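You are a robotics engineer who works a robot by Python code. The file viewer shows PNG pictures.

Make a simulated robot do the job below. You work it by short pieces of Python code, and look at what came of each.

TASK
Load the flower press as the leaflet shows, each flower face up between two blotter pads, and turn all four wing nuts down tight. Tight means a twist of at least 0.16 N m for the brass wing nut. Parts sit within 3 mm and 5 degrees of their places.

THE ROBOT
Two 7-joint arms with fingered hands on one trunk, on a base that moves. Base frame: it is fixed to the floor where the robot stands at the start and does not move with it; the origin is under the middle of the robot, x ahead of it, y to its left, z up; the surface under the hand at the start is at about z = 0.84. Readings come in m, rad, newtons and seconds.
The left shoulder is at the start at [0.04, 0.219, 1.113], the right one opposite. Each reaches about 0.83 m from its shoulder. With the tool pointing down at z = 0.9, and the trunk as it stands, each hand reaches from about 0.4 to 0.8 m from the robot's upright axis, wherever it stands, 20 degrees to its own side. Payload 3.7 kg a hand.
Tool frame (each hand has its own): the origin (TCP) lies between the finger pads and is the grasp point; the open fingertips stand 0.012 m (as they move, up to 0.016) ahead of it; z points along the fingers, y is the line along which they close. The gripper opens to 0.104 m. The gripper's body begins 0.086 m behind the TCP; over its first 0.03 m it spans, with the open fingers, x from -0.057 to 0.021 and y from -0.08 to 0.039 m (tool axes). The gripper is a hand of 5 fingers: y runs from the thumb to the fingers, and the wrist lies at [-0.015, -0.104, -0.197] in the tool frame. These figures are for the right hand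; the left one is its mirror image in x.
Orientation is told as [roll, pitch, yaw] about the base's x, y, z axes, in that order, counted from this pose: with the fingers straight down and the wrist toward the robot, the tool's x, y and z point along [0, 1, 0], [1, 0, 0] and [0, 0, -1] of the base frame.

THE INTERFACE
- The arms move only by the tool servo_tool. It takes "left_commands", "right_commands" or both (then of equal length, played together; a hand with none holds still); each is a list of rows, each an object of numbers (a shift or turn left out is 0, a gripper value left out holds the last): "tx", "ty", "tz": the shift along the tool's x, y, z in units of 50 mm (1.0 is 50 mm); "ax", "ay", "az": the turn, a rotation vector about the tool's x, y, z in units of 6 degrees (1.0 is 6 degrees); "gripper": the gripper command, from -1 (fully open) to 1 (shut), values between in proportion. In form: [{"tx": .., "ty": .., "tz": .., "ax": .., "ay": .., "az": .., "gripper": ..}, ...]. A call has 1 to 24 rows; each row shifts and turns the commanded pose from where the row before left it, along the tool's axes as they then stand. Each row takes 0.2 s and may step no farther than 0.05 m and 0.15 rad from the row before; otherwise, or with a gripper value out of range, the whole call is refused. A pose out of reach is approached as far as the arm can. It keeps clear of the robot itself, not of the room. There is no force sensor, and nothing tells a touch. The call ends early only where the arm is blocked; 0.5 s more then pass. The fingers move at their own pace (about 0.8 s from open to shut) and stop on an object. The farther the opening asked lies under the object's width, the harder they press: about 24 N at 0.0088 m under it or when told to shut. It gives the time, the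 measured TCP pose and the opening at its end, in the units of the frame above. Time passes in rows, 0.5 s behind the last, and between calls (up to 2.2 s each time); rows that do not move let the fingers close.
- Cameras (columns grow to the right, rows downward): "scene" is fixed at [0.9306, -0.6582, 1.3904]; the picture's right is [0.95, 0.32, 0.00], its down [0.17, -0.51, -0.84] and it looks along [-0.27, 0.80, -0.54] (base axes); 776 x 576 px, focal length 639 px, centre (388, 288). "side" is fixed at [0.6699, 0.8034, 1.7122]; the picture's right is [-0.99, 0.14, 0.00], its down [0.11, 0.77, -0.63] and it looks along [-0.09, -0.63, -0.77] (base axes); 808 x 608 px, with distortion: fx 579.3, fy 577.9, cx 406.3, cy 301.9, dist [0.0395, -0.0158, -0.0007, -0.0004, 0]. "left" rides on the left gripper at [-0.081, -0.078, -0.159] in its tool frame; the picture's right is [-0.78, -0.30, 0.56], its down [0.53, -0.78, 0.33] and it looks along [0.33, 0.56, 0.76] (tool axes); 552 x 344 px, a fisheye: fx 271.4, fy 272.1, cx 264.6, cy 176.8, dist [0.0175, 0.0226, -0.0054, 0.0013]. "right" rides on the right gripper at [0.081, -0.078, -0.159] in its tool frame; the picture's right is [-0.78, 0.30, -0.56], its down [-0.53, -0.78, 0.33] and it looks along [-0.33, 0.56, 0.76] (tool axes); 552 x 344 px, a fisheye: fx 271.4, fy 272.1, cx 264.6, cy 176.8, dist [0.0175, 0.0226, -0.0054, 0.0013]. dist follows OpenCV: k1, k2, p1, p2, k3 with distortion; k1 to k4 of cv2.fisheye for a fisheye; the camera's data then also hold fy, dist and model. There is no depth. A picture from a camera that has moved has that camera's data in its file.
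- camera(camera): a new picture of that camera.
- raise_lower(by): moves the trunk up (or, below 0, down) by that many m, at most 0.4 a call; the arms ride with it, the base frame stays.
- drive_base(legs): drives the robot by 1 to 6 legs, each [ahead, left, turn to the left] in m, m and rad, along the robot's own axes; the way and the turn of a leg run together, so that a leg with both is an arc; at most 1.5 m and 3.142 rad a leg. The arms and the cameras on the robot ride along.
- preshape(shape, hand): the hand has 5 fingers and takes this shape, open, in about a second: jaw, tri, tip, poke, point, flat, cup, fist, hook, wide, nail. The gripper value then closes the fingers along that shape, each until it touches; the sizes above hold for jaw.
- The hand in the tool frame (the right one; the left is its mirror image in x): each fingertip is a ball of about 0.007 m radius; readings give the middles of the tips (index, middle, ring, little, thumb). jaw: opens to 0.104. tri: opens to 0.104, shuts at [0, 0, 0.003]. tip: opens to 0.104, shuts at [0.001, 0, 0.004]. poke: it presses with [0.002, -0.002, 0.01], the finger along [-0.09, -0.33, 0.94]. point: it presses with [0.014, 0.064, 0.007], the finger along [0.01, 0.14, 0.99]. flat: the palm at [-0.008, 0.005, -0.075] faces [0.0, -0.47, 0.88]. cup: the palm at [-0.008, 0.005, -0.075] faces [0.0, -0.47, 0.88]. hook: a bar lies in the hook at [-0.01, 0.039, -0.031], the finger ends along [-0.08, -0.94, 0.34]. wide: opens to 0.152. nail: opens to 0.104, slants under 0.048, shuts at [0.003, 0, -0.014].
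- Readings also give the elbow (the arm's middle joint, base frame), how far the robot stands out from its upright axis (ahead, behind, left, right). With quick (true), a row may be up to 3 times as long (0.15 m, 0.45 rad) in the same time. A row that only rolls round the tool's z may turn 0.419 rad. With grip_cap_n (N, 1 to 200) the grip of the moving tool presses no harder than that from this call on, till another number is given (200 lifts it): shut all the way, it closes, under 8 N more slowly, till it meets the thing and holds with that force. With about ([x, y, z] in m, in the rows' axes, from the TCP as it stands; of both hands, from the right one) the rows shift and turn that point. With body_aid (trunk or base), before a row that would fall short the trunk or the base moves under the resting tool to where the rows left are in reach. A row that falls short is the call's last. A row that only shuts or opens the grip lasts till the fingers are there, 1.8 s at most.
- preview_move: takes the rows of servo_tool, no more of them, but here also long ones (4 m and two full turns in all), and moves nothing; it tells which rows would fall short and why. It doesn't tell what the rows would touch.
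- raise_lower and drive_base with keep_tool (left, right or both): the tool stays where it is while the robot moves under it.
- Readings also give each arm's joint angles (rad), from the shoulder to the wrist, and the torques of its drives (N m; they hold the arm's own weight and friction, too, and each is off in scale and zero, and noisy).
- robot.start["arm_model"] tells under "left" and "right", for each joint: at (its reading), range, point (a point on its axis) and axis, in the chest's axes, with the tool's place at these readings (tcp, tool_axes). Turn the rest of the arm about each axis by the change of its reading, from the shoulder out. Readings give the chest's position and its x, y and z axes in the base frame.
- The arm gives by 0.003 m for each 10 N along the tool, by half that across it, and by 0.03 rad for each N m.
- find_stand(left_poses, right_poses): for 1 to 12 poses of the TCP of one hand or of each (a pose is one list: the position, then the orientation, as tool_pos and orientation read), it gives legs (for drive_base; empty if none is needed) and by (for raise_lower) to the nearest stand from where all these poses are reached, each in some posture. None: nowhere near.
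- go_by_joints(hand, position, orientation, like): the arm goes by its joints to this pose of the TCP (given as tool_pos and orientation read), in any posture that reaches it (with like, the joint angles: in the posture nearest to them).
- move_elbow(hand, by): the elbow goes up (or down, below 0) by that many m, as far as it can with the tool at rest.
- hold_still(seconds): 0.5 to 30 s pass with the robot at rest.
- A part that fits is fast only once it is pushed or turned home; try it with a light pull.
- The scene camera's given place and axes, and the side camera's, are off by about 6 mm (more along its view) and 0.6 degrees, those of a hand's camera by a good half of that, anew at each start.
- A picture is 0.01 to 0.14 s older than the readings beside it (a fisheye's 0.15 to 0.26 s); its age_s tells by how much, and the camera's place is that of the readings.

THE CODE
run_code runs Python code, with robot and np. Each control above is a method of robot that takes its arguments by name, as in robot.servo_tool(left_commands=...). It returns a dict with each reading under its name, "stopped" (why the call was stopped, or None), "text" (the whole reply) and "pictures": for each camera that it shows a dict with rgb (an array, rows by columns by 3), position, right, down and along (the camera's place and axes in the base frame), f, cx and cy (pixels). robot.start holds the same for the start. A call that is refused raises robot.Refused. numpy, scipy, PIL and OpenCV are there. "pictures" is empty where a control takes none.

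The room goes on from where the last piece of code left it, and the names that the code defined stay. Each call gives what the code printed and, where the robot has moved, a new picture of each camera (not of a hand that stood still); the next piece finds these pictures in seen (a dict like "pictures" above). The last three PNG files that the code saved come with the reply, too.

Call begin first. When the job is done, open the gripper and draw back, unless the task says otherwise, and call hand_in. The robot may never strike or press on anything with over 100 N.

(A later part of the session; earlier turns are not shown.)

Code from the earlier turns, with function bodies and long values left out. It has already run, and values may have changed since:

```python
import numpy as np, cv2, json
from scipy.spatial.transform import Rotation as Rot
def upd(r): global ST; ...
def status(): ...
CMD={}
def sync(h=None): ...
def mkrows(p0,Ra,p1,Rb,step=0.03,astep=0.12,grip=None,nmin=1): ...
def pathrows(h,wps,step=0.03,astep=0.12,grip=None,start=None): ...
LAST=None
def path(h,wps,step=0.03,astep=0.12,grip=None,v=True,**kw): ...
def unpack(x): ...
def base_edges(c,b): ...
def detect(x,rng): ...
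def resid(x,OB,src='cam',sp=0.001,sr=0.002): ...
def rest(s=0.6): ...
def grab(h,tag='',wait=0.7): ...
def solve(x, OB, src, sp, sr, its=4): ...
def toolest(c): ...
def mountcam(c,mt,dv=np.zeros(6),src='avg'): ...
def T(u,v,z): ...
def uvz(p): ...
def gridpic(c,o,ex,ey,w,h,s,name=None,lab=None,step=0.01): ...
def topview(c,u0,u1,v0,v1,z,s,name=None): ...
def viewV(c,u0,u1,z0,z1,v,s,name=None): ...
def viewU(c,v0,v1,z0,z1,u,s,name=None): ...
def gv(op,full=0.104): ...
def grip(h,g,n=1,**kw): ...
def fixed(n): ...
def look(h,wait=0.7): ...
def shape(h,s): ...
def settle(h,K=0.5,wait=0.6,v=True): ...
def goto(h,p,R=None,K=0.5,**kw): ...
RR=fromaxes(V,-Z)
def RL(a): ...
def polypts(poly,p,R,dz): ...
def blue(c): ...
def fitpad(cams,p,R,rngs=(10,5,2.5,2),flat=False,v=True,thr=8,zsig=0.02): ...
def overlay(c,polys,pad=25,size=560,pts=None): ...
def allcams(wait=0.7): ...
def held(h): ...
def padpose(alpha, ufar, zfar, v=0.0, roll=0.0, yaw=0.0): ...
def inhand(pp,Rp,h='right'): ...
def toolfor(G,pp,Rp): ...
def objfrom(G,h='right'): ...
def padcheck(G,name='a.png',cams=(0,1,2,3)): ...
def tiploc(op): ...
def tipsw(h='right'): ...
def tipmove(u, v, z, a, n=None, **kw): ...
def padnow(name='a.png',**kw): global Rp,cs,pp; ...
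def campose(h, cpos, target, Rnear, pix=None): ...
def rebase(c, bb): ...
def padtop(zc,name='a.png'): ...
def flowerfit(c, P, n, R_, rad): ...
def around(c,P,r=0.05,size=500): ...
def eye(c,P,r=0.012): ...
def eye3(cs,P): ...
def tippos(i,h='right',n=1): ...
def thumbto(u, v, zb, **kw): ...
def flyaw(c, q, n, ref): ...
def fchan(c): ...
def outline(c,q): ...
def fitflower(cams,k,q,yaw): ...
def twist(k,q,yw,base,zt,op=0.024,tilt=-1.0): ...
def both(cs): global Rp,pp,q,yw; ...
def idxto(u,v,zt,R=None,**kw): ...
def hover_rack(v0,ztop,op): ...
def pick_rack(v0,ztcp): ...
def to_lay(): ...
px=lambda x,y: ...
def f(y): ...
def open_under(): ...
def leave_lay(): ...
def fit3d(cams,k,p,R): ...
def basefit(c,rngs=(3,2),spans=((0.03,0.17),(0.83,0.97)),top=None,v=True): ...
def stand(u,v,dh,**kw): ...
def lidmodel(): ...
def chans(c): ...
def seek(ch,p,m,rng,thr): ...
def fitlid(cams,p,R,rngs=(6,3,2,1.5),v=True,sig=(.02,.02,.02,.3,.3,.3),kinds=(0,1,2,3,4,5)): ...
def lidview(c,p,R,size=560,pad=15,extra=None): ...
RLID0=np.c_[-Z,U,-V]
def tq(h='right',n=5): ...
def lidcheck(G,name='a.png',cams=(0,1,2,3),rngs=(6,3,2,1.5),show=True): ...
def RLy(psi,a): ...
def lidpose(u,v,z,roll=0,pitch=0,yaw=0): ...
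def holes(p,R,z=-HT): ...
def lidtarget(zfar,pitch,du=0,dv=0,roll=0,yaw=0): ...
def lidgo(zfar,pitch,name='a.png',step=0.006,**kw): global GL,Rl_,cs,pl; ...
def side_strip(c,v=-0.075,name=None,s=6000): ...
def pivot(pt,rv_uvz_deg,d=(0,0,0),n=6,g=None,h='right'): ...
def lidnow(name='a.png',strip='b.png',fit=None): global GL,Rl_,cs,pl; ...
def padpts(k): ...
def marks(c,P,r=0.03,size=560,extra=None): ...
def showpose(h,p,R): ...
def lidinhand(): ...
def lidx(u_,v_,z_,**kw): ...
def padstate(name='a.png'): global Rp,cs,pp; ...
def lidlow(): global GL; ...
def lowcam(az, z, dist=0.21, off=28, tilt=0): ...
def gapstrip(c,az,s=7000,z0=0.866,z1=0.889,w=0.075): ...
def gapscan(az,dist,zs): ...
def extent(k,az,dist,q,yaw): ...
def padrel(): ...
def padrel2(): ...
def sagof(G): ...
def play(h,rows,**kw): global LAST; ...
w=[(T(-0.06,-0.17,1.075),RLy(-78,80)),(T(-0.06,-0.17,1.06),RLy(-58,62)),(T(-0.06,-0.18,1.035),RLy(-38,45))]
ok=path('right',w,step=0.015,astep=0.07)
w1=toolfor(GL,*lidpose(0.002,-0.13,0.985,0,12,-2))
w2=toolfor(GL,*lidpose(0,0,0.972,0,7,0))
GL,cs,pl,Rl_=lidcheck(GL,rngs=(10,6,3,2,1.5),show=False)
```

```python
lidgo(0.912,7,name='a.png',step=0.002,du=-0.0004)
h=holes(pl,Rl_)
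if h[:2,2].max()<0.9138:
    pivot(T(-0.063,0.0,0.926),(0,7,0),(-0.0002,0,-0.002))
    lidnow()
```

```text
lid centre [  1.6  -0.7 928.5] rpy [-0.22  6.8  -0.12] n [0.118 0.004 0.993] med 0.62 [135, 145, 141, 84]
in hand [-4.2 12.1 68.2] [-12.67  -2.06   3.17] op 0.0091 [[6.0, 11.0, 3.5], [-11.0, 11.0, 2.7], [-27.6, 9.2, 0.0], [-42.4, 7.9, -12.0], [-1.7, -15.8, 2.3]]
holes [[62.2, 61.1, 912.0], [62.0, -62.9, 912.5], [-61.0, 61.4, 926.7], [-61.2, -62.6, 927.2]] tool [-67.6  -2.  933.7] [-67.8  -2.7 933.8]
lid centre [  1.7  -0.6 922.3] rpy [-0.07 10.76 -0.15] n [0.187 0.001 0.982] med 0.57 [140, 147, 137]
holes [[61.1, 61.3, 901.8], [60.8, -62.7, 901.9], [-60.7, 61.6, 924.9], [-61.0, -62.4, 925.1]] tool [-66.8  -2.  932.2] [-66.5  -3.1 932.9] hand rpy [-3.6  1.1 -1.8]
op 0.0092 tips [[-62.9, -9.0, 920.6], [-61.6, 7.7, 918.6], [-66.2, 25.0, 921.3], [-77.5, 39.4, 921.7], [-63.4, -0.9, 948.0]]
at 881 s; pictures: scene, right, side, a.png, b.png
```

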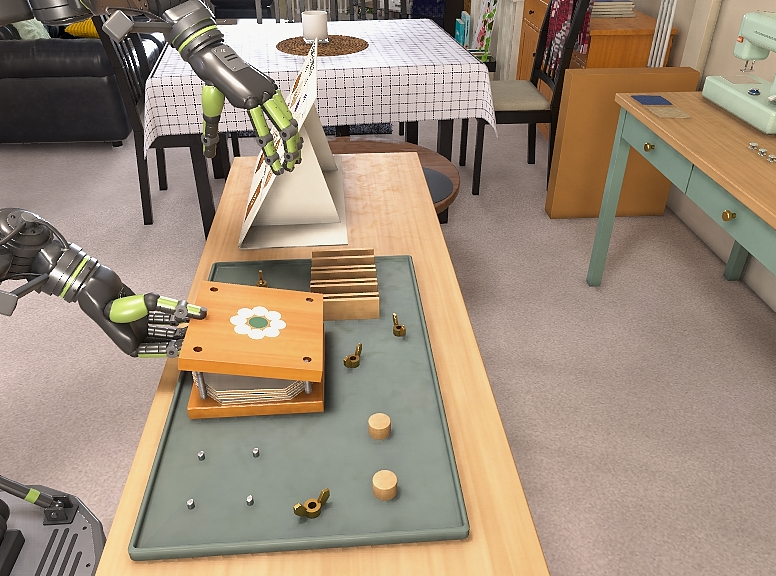

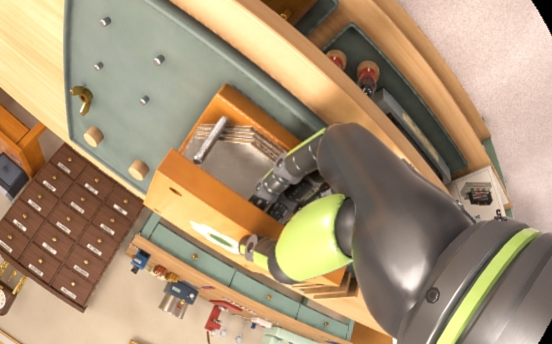

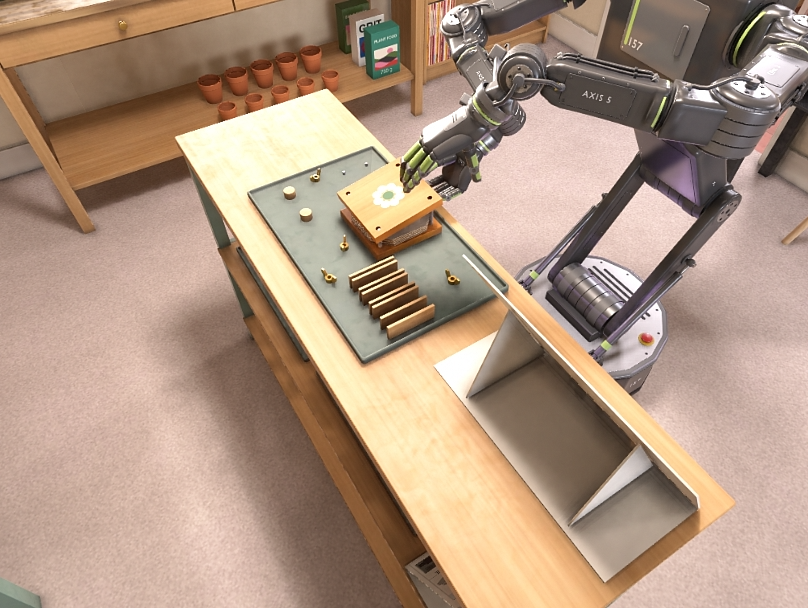

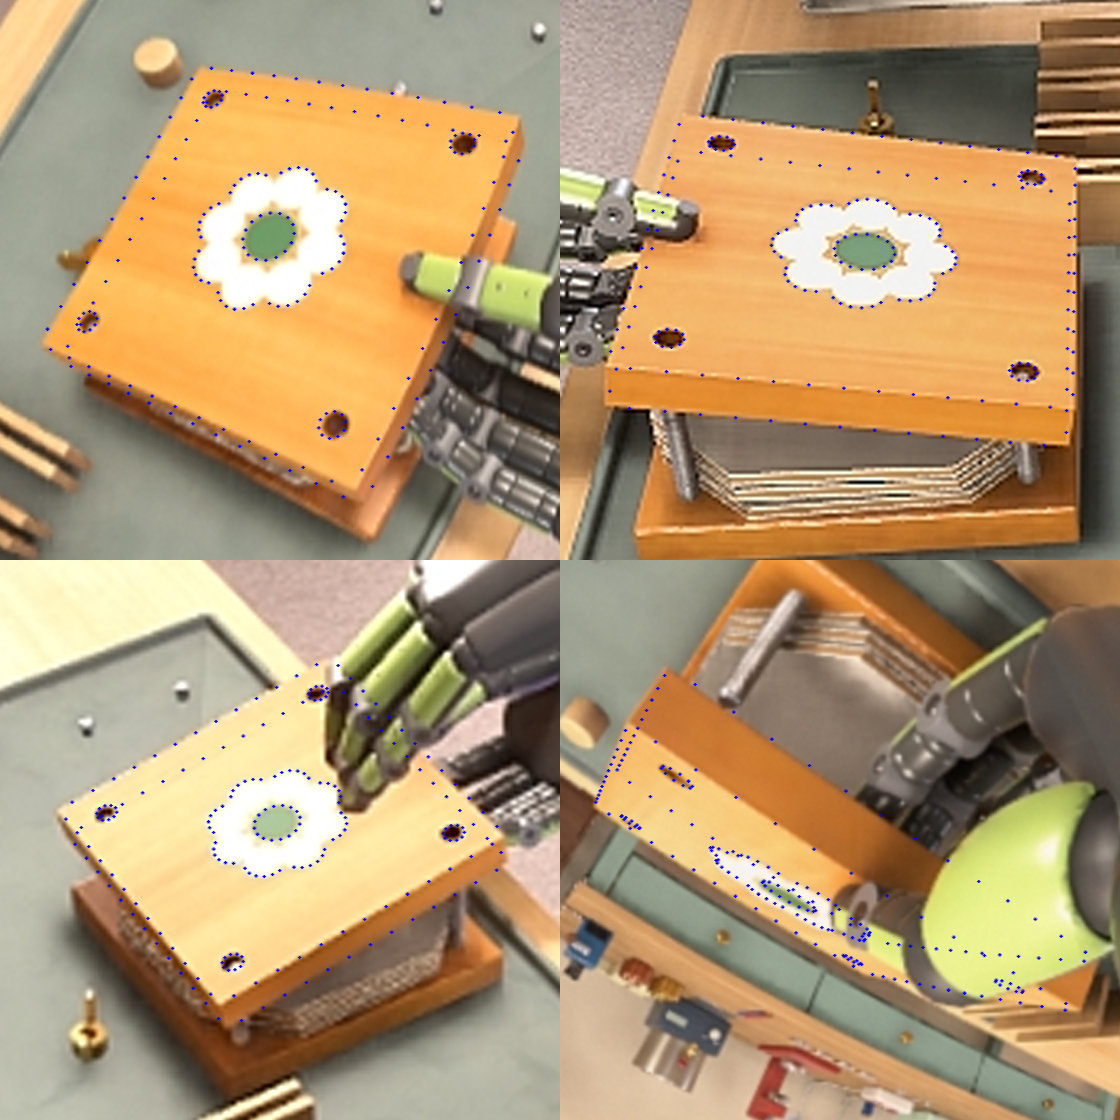

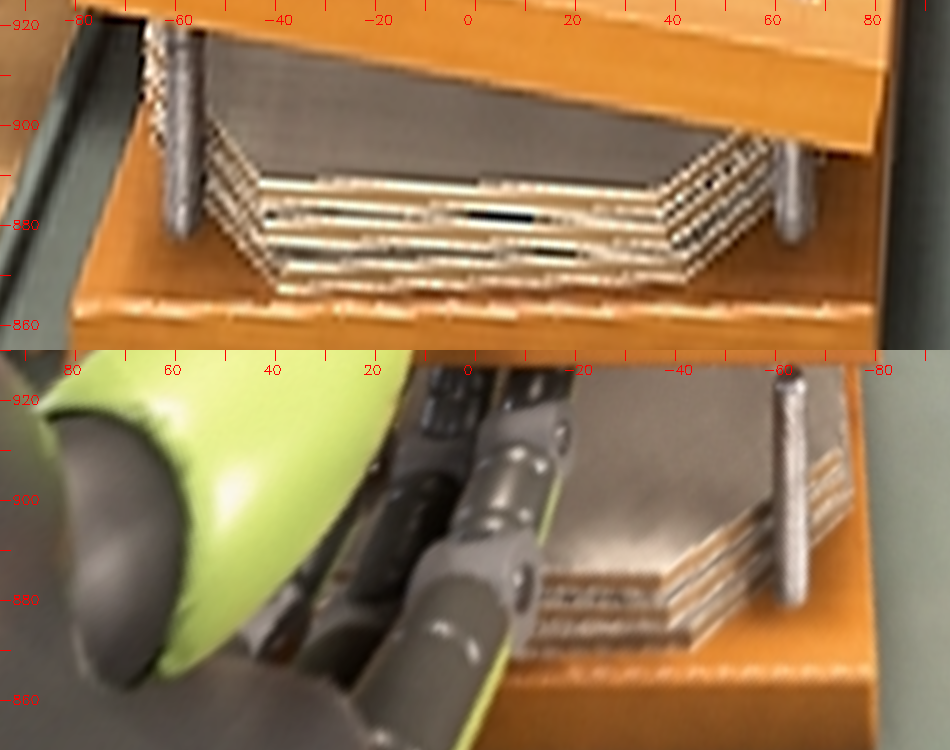

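```python
pivot(T(-0.063,0.0,0.924),(0,6,0),(0,0,-0.001))
pt,Rt=CMD['right']; t0=pt+Rt@tiploc(0.008); print(uvz(t0))
t1=T(-0.0635,uvz(t0)[1],0.9165); R1=RL(18); rows=[]; p_,R_=pt,Rt
ops=[0.002,0.005,0.008,0.012,0.016,0.020,0.025,0.030,0.035,0.040]
for k,op in enumerate(ops):
    f=np.clip((k-3)/6,0,1); g=np.clip((k+1)/6,0,1); Rk=Rt@Rot.from_rotvec(f*Rot.from_matrix(Rt.T@R1).as_rotvec()).as_matrix()
    pk=t0+(t1-t0)*g-Rk@tiploc(max(op,0.008)); rows+=mkrows(p_,R_,pk,Rk,grip=gv(op),nmin=2); p_,R_=pk,Rk
play('right',rows); CMD['right']=(p_,R_)
lidnow()
```

```text
[-0.0633 -0.0003  0.9201]
lid centre [  2.6  -0.7 920. ] rpy [-0.04 10.66 -0.14] n [0.185 0.    0.983] med 0.63 [138, 150, 139]
holes [[62.0, 61.2, 899.6], [61.7, -62.8, 899.7], [-59.9, 61.5, 922.6], [-60.1, -62.5, 922.7]] tool [-59.   -2.8 943.4] [-58.4  -4.9 945.1] hand rpy [-0. 18.  0.]
op 0.0405 tips [[-62.9, -9.0, 917.0], [-63.3, 8.4, 916.8], [-67.1, 24.1, 918.2], [-79.6, 39.6, 919.2], [-47.4, -3.0, 969.2]]
at 888 s; pictures: scene, right, side, a.png, b.png
```

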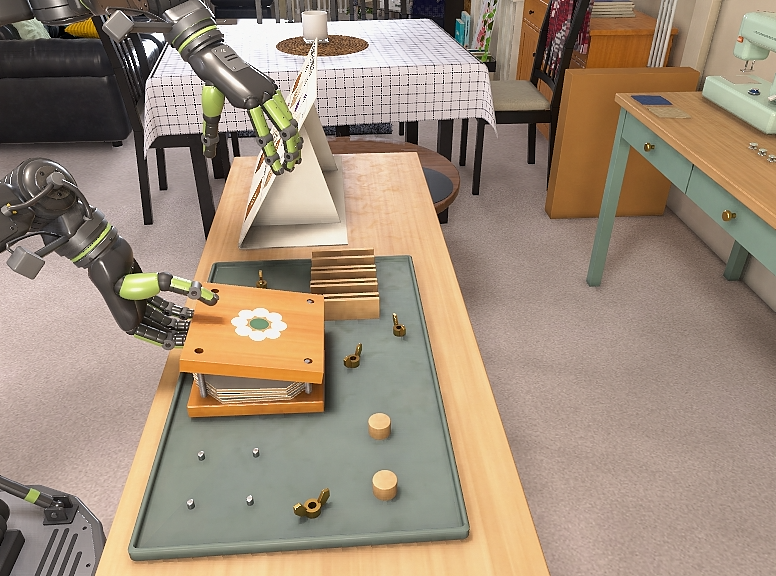

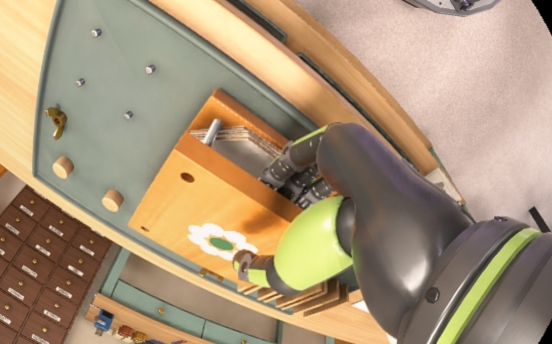

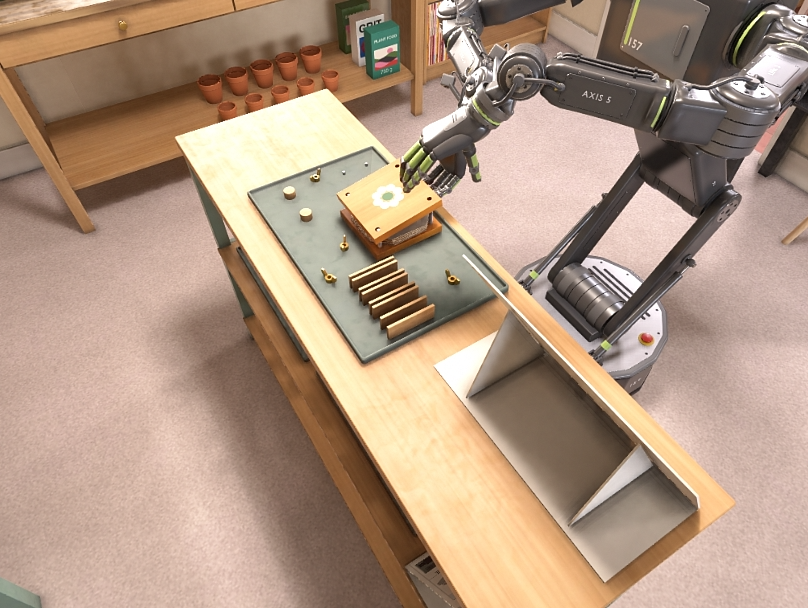

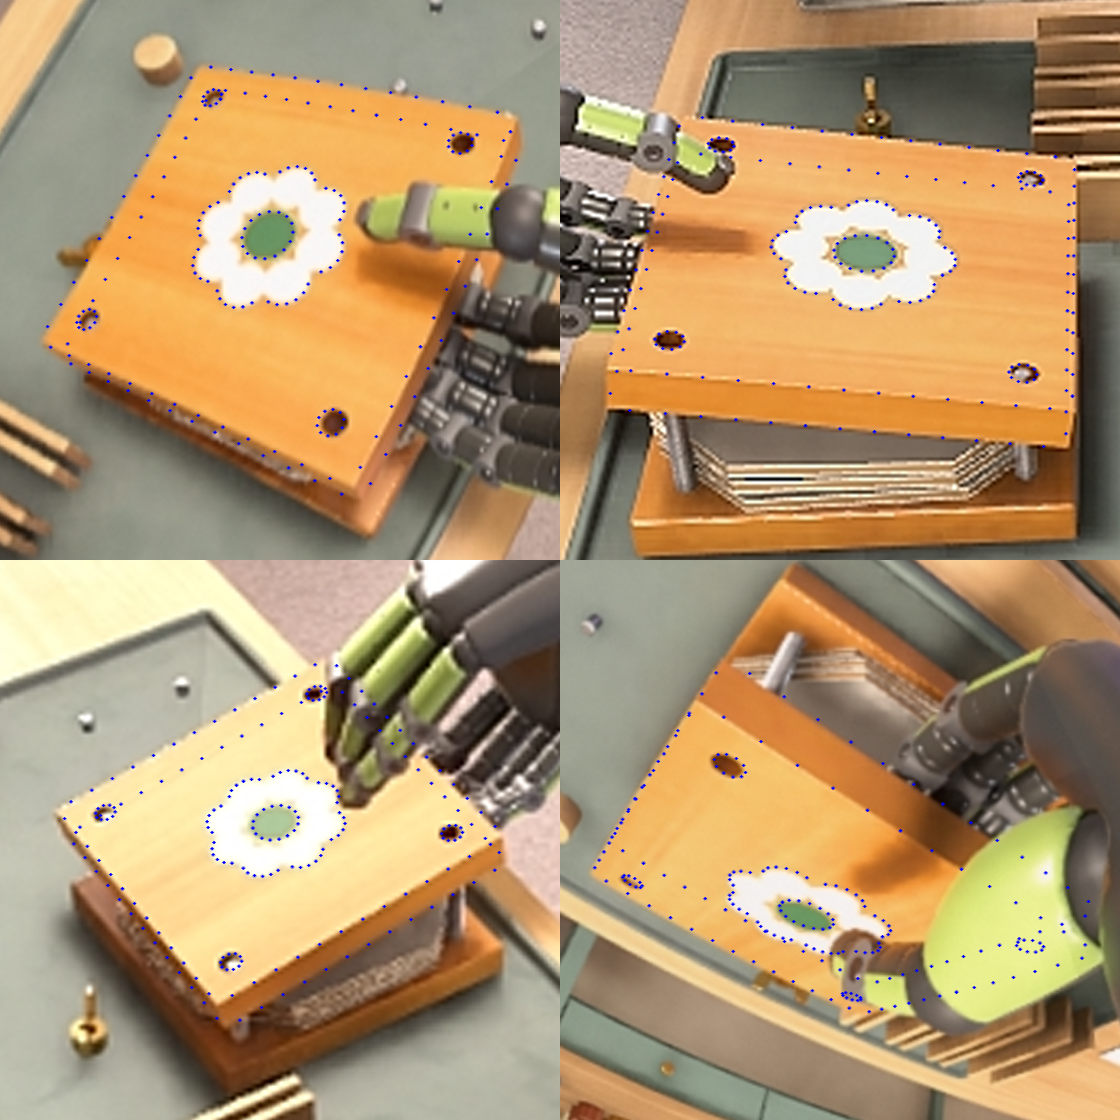

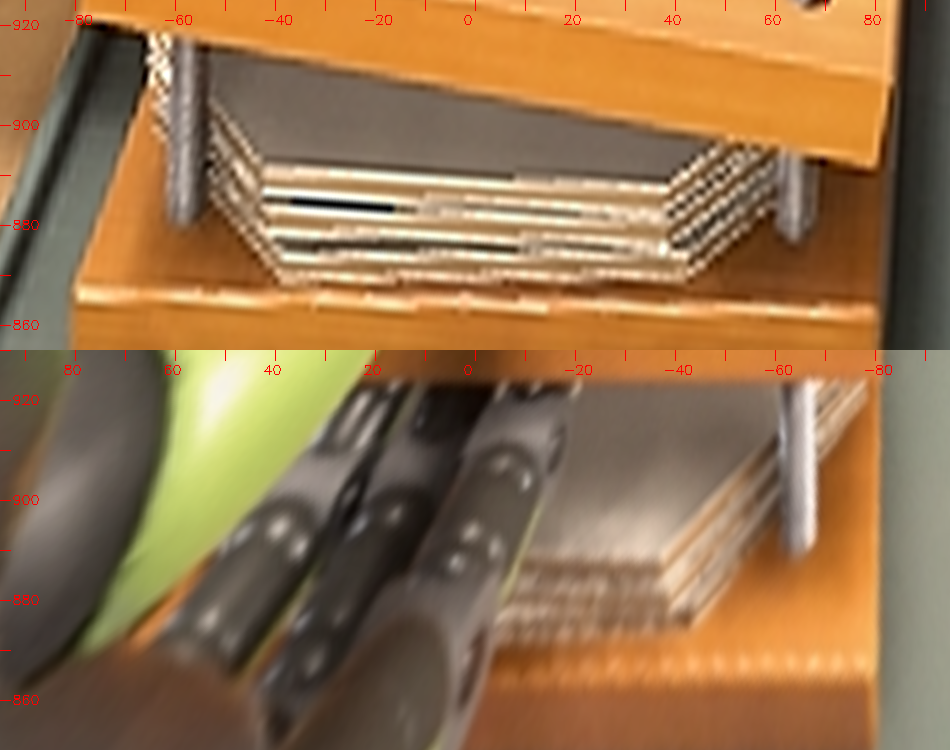

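```python
TL=tiploc(0.0405); settle('right')
tp=uvz(CMD['right'][0]+CMD['right'][1]@TL); print(tp)
tipmove(-0.0645,0.0,0.9105,28)
lidnow()
```

```text
right est [-58.5  -4.5 945.2] err uvz [ 0.4 -1.7  1.8] [ 0.   -0.32 -0.17]
[-0.0633 -0.0012  0.9171]
right at [ 0.5182 -0.1371  0.9356] err mm [-0.1 -0.1 -0.8] deg [0.17 0.02 0.1 ] op 0.0392
lid centre [  1.3  -0.2 916.1] rpy [ 0.03  8.47 -0.27] n [ 0.147 -0.001  0.989] med 0.57 [129, 147, 132]
holes [[61.5, 61.5, 898.1], [60.9, -62.5, 898.0], [-61.1, 62.1, 916.4], [-61.7, -61.9, 916.3]] tool [-55.2  -2.5 936.4] [-54.9  -3.3 935.7] hand rpy [ 0. 28.  0.]
op 0.0398 tips [[-64.5, -8.1, 910.8], [-64.1, 8.7, 911.0], [-67.3, 25.3, 911.2], [-79.4, 41.5, 916.0], [-39.4, -2.7, 959.8]]
at 891 s; pictures: scene, right, side, a.png, b.png
```

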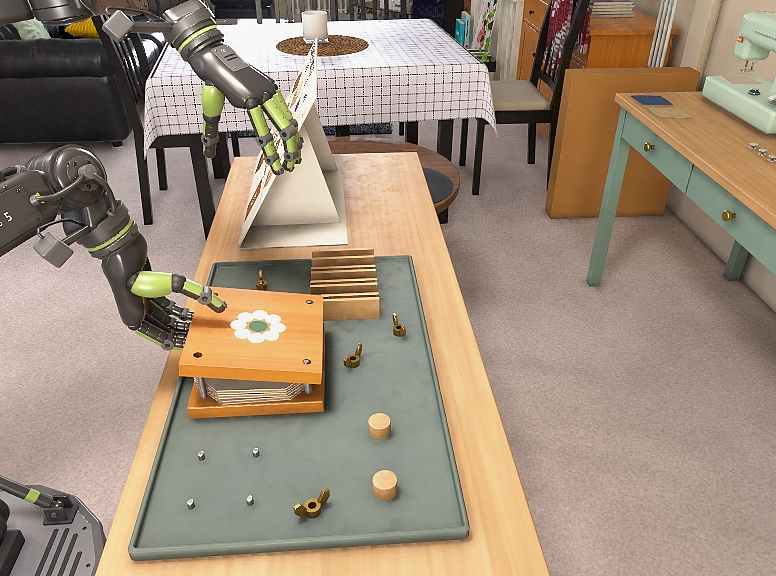

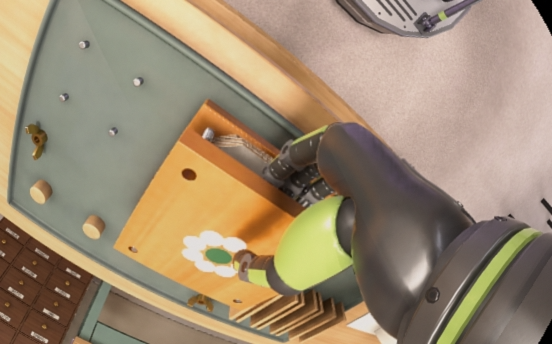

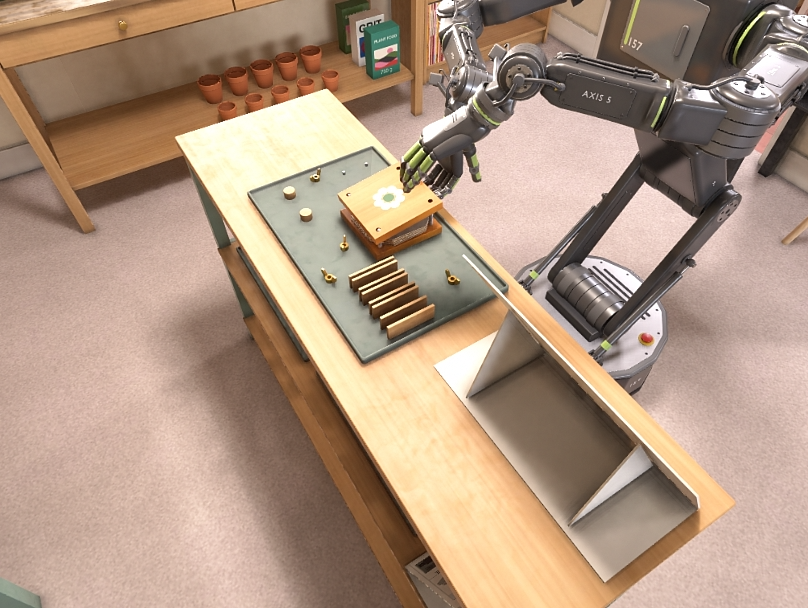

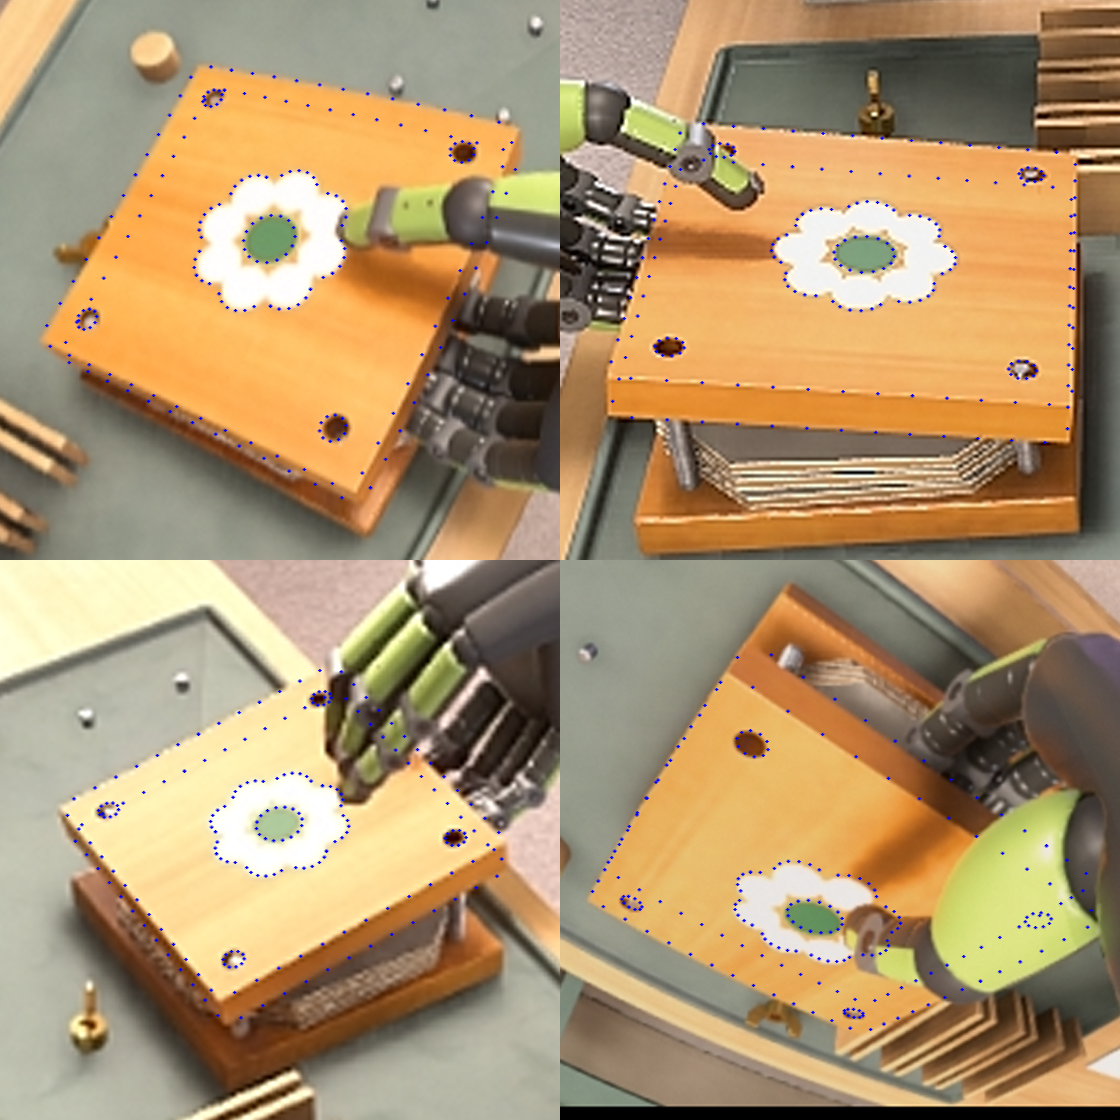

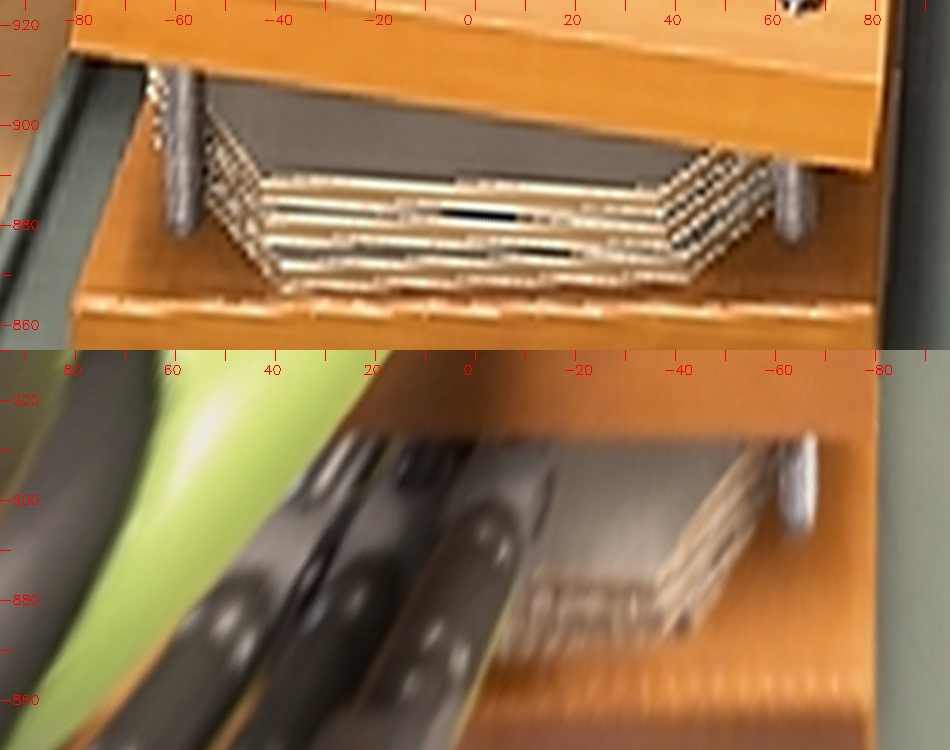

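```python
tipmove(-0.0665,0.0,0.9055,38)
lidnow()
```

```text
right at [ 0.52  -0.136  0.929] err mm [-0.4  0.  -0.4] deg [-0.13  0.04  0.12] op 0.0398
lid centre [  1.3  -0.2 915.1] rpy [ 0.64  8.02 -0.3 ] n [ 0.14  -0.012  0.99 ] med 0.56 [126, 137, 126]
holes [[61.8, 61.5, 898.2], [61.0, -62.4, 896.8], [-61.0, 62.2, 915.5], [-61.8, -61.8, 914.1]] tool [-52.9  -2.5 929.4] [-53.   -1.6 929.7] hand rpy [ 0. 38.  0.]
op 0.0398 tips [[-66.4, -8.1, 905.8], [-66.0, 8.7, 906.0], [-69.1, 25.3, 906.7], [-80.7, 39.4, 912.8], [-33.2, -2.7, 949.7]]
at 893 s; pictures: scene, right, side, a.png, b.png
```

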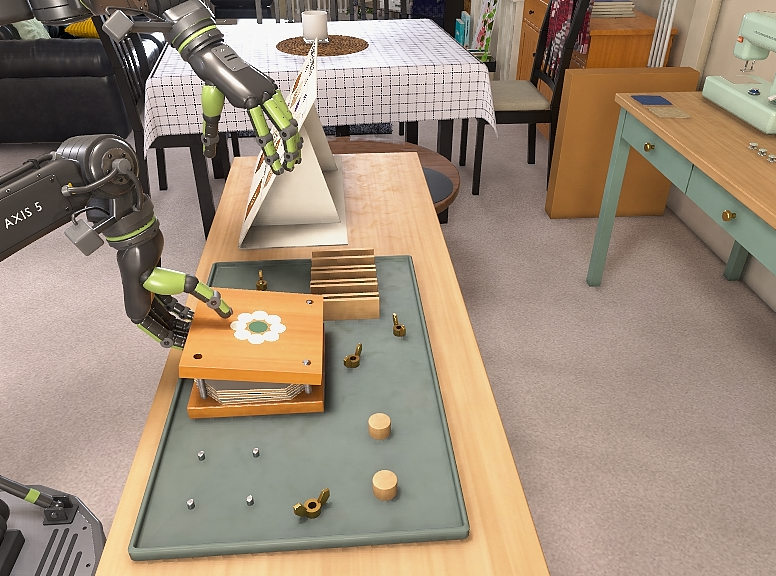

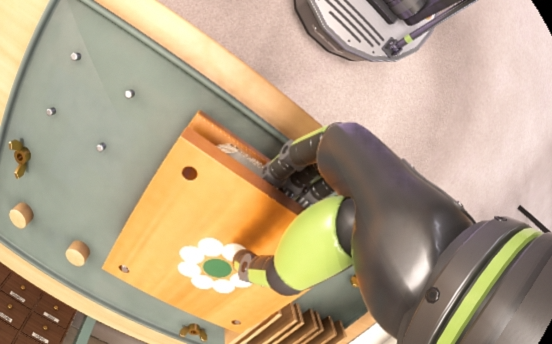

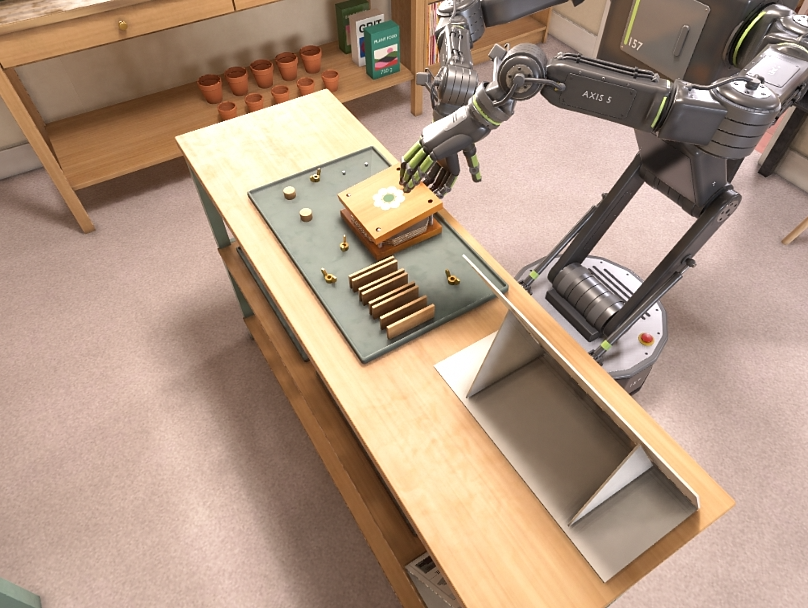

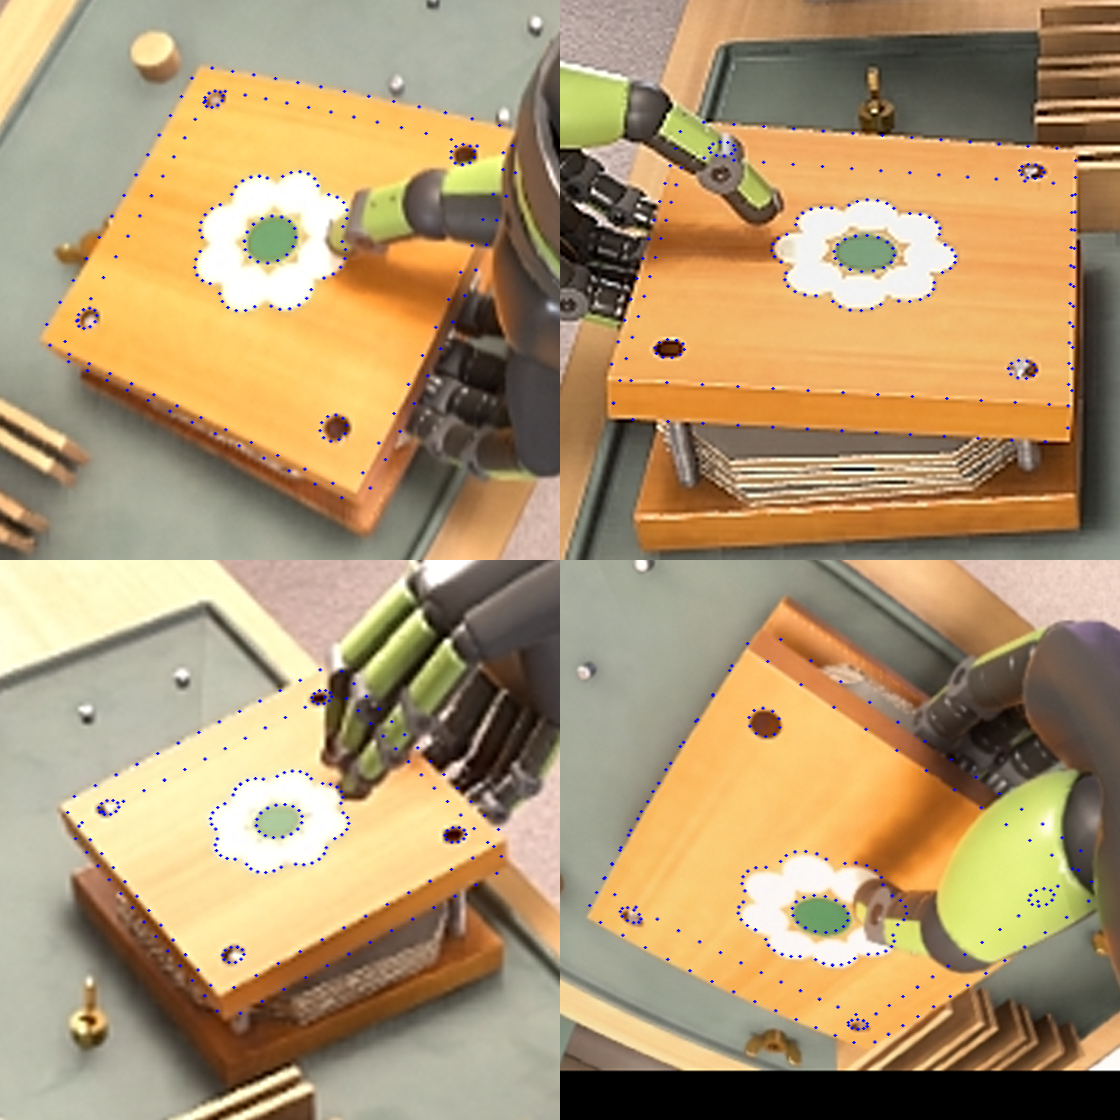

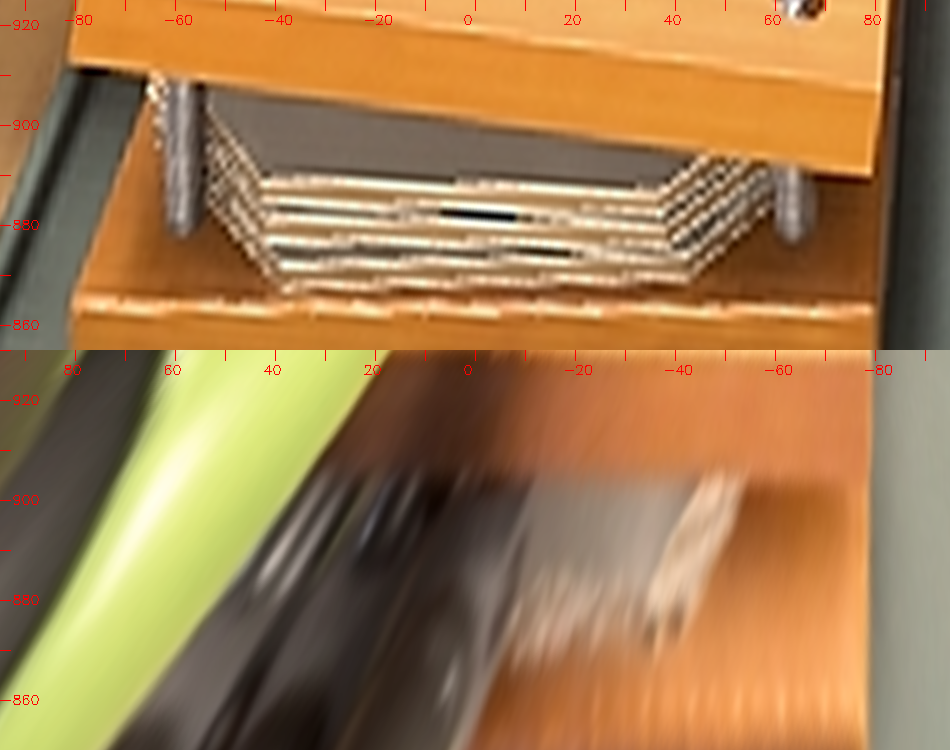

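```python
tipmove(-0.072,0.0,0.9045,38,n=6)
lidnow()
```

```text
right at [ 0.5155 -0.138   0.9272] err mm [ 0.1  0.2 -1.2] deg [-0.1   0.05  0.05] op 0.0398
lid centre [  1.1  -0.3 909.6] rpy [2.93 7.99 0.16] n [ 0.139 -0.051  0.989] med 0.58 [132, 141, 120]
holes [[61.5, 62.2, 895.2], [61.0, -61.6, 889.0], [-61.3, 61.9, 912.5], [-61.8, -62.0, 906.2]] tool [-58.4  -2.5 928.4] [-57.9  -2.6 927.7] hand rpy [ 0. 38.  0.]
op 0.0403 tips [[-71.5, -8.5, 905.0], [-71.5, 8.7, 905.0], [-75.3, 25.5, 907.0], [-85.7, 41.1, 912.8], [-38.7, -2.7, 948.7]]
at 895 s; pictures: scene, right, side, a.png, b.png
```

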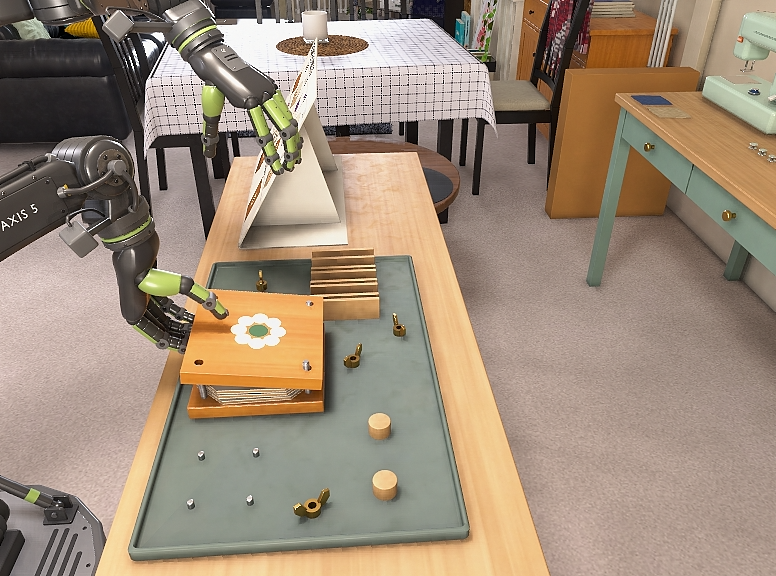

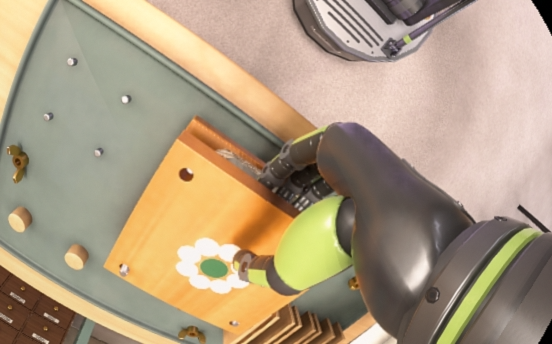

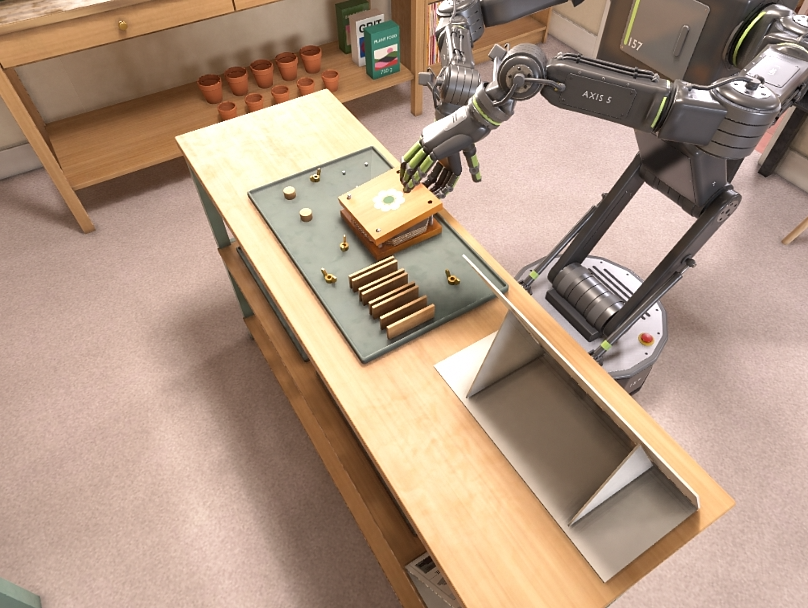

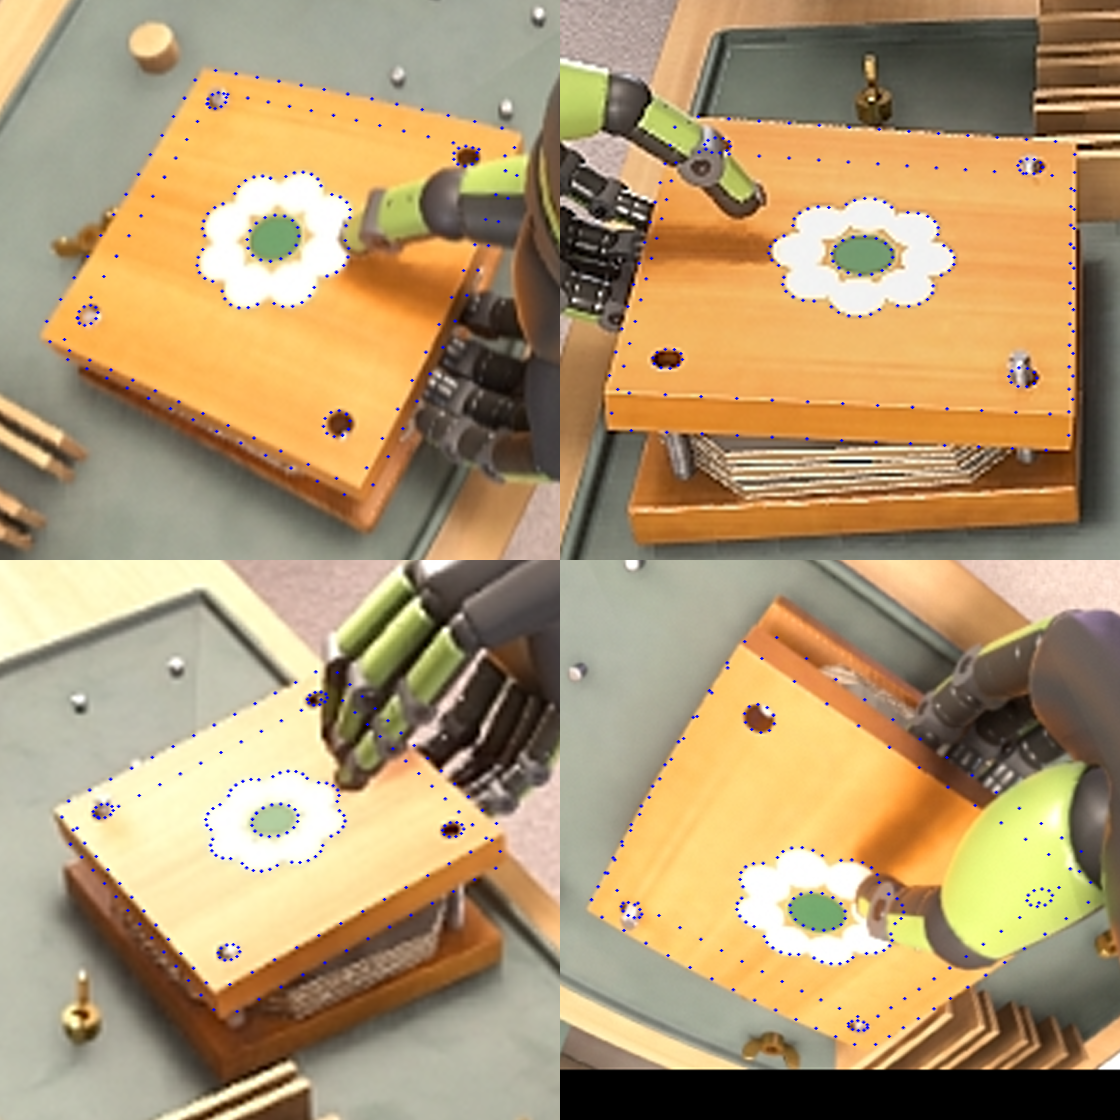

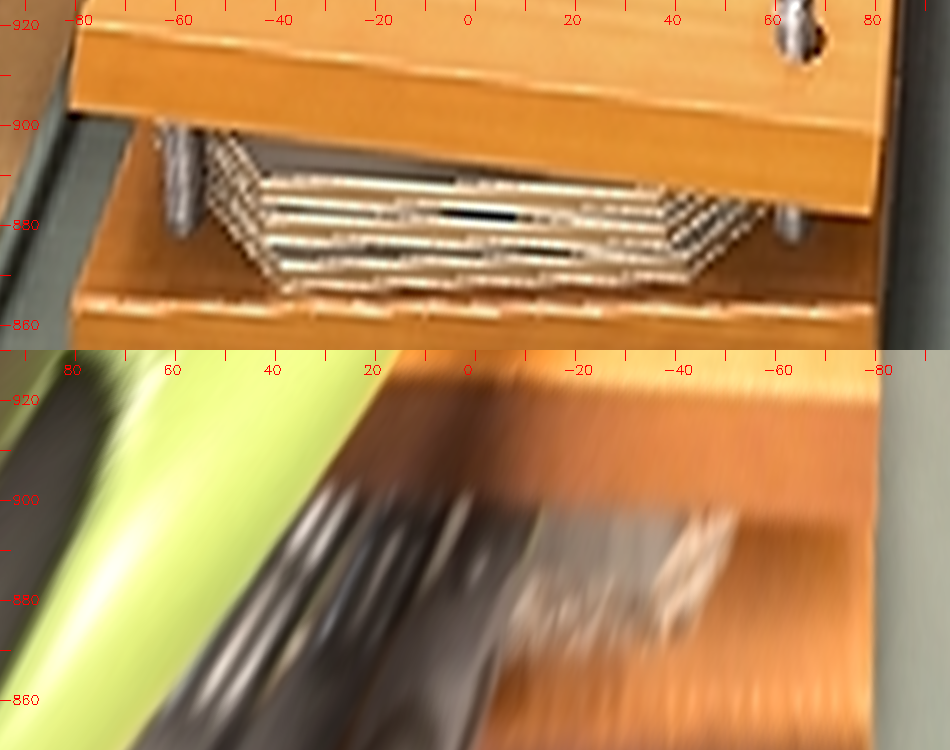

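```python
tipmove(-0.079,0.0,0.9000,38,n=8)
lidnow(name=None,strip='a.png')
tipmove(-0.083,0.0,0.8935,38,n=8)
lidnow(name='c.png',strip='b.png')
```

```text
right at [ 0.5073 -0.1415  0.9227] err mm [-1.7 -0.5 -1.2] deg [-0.1   0.05  0.05] op 0.0392
lid centre [  0.9  -0.1 904.3] rpy [-0.16  7.46 -0.22] n [0.13  0.002 0.992] med 0.63 [126, 144, 140]
holes [[61.5, 61.6, 887.2], [61.0, -62.4, 887.5], [-61.5, 62.1, 903.3], [-61.9, -61.9, 903.6]] tool [-65.4  -2.5 923.9] [-66.2  -3.  923. ] hand rpy [ 0. 38.  0.]
op 0.0402 tips [[-79.6, -8.6, 899.4], [-78.5, 8.7, 900.5], [-82.3, 25.5, 902.5], [-92.7, 41.1, 908.3], [-45.7, -2.7, 944.2]]
right at [ 0.5049 -0.1446  0.9166] err mm [-0.4 -2.  -0.8] deg [-0.1   0.05  0.05] op 0.0402
lid centre [  0.8  -0.6 898.5] rpy [-0.01  5.18 -0.28] n [ 0.09  -0.     0.996] med 0.62 [125, 143, 127]
holes [[62.0, 61.1, 883.9], [61.4, -62.9, 883.9], [-61.5, 61.7, 895.1], [-62.1, -62.3, 895.1]] tool [-69.4  -2.5 917.4] [-69.7  -3.9 917.4] hand rpy [ 0. 38.  0.]
op 0.0413 tips [[-83.7, -8.2, 892.9], [-82.7, 8.8, 892.7], [-86.3, 25.5, 896.0], [-96.7, 41.1, 901.8], [-49.7, -2.7, 937.7]]
at 903 s; pictures: scene, right, side, a.png, c.png, b.png
```

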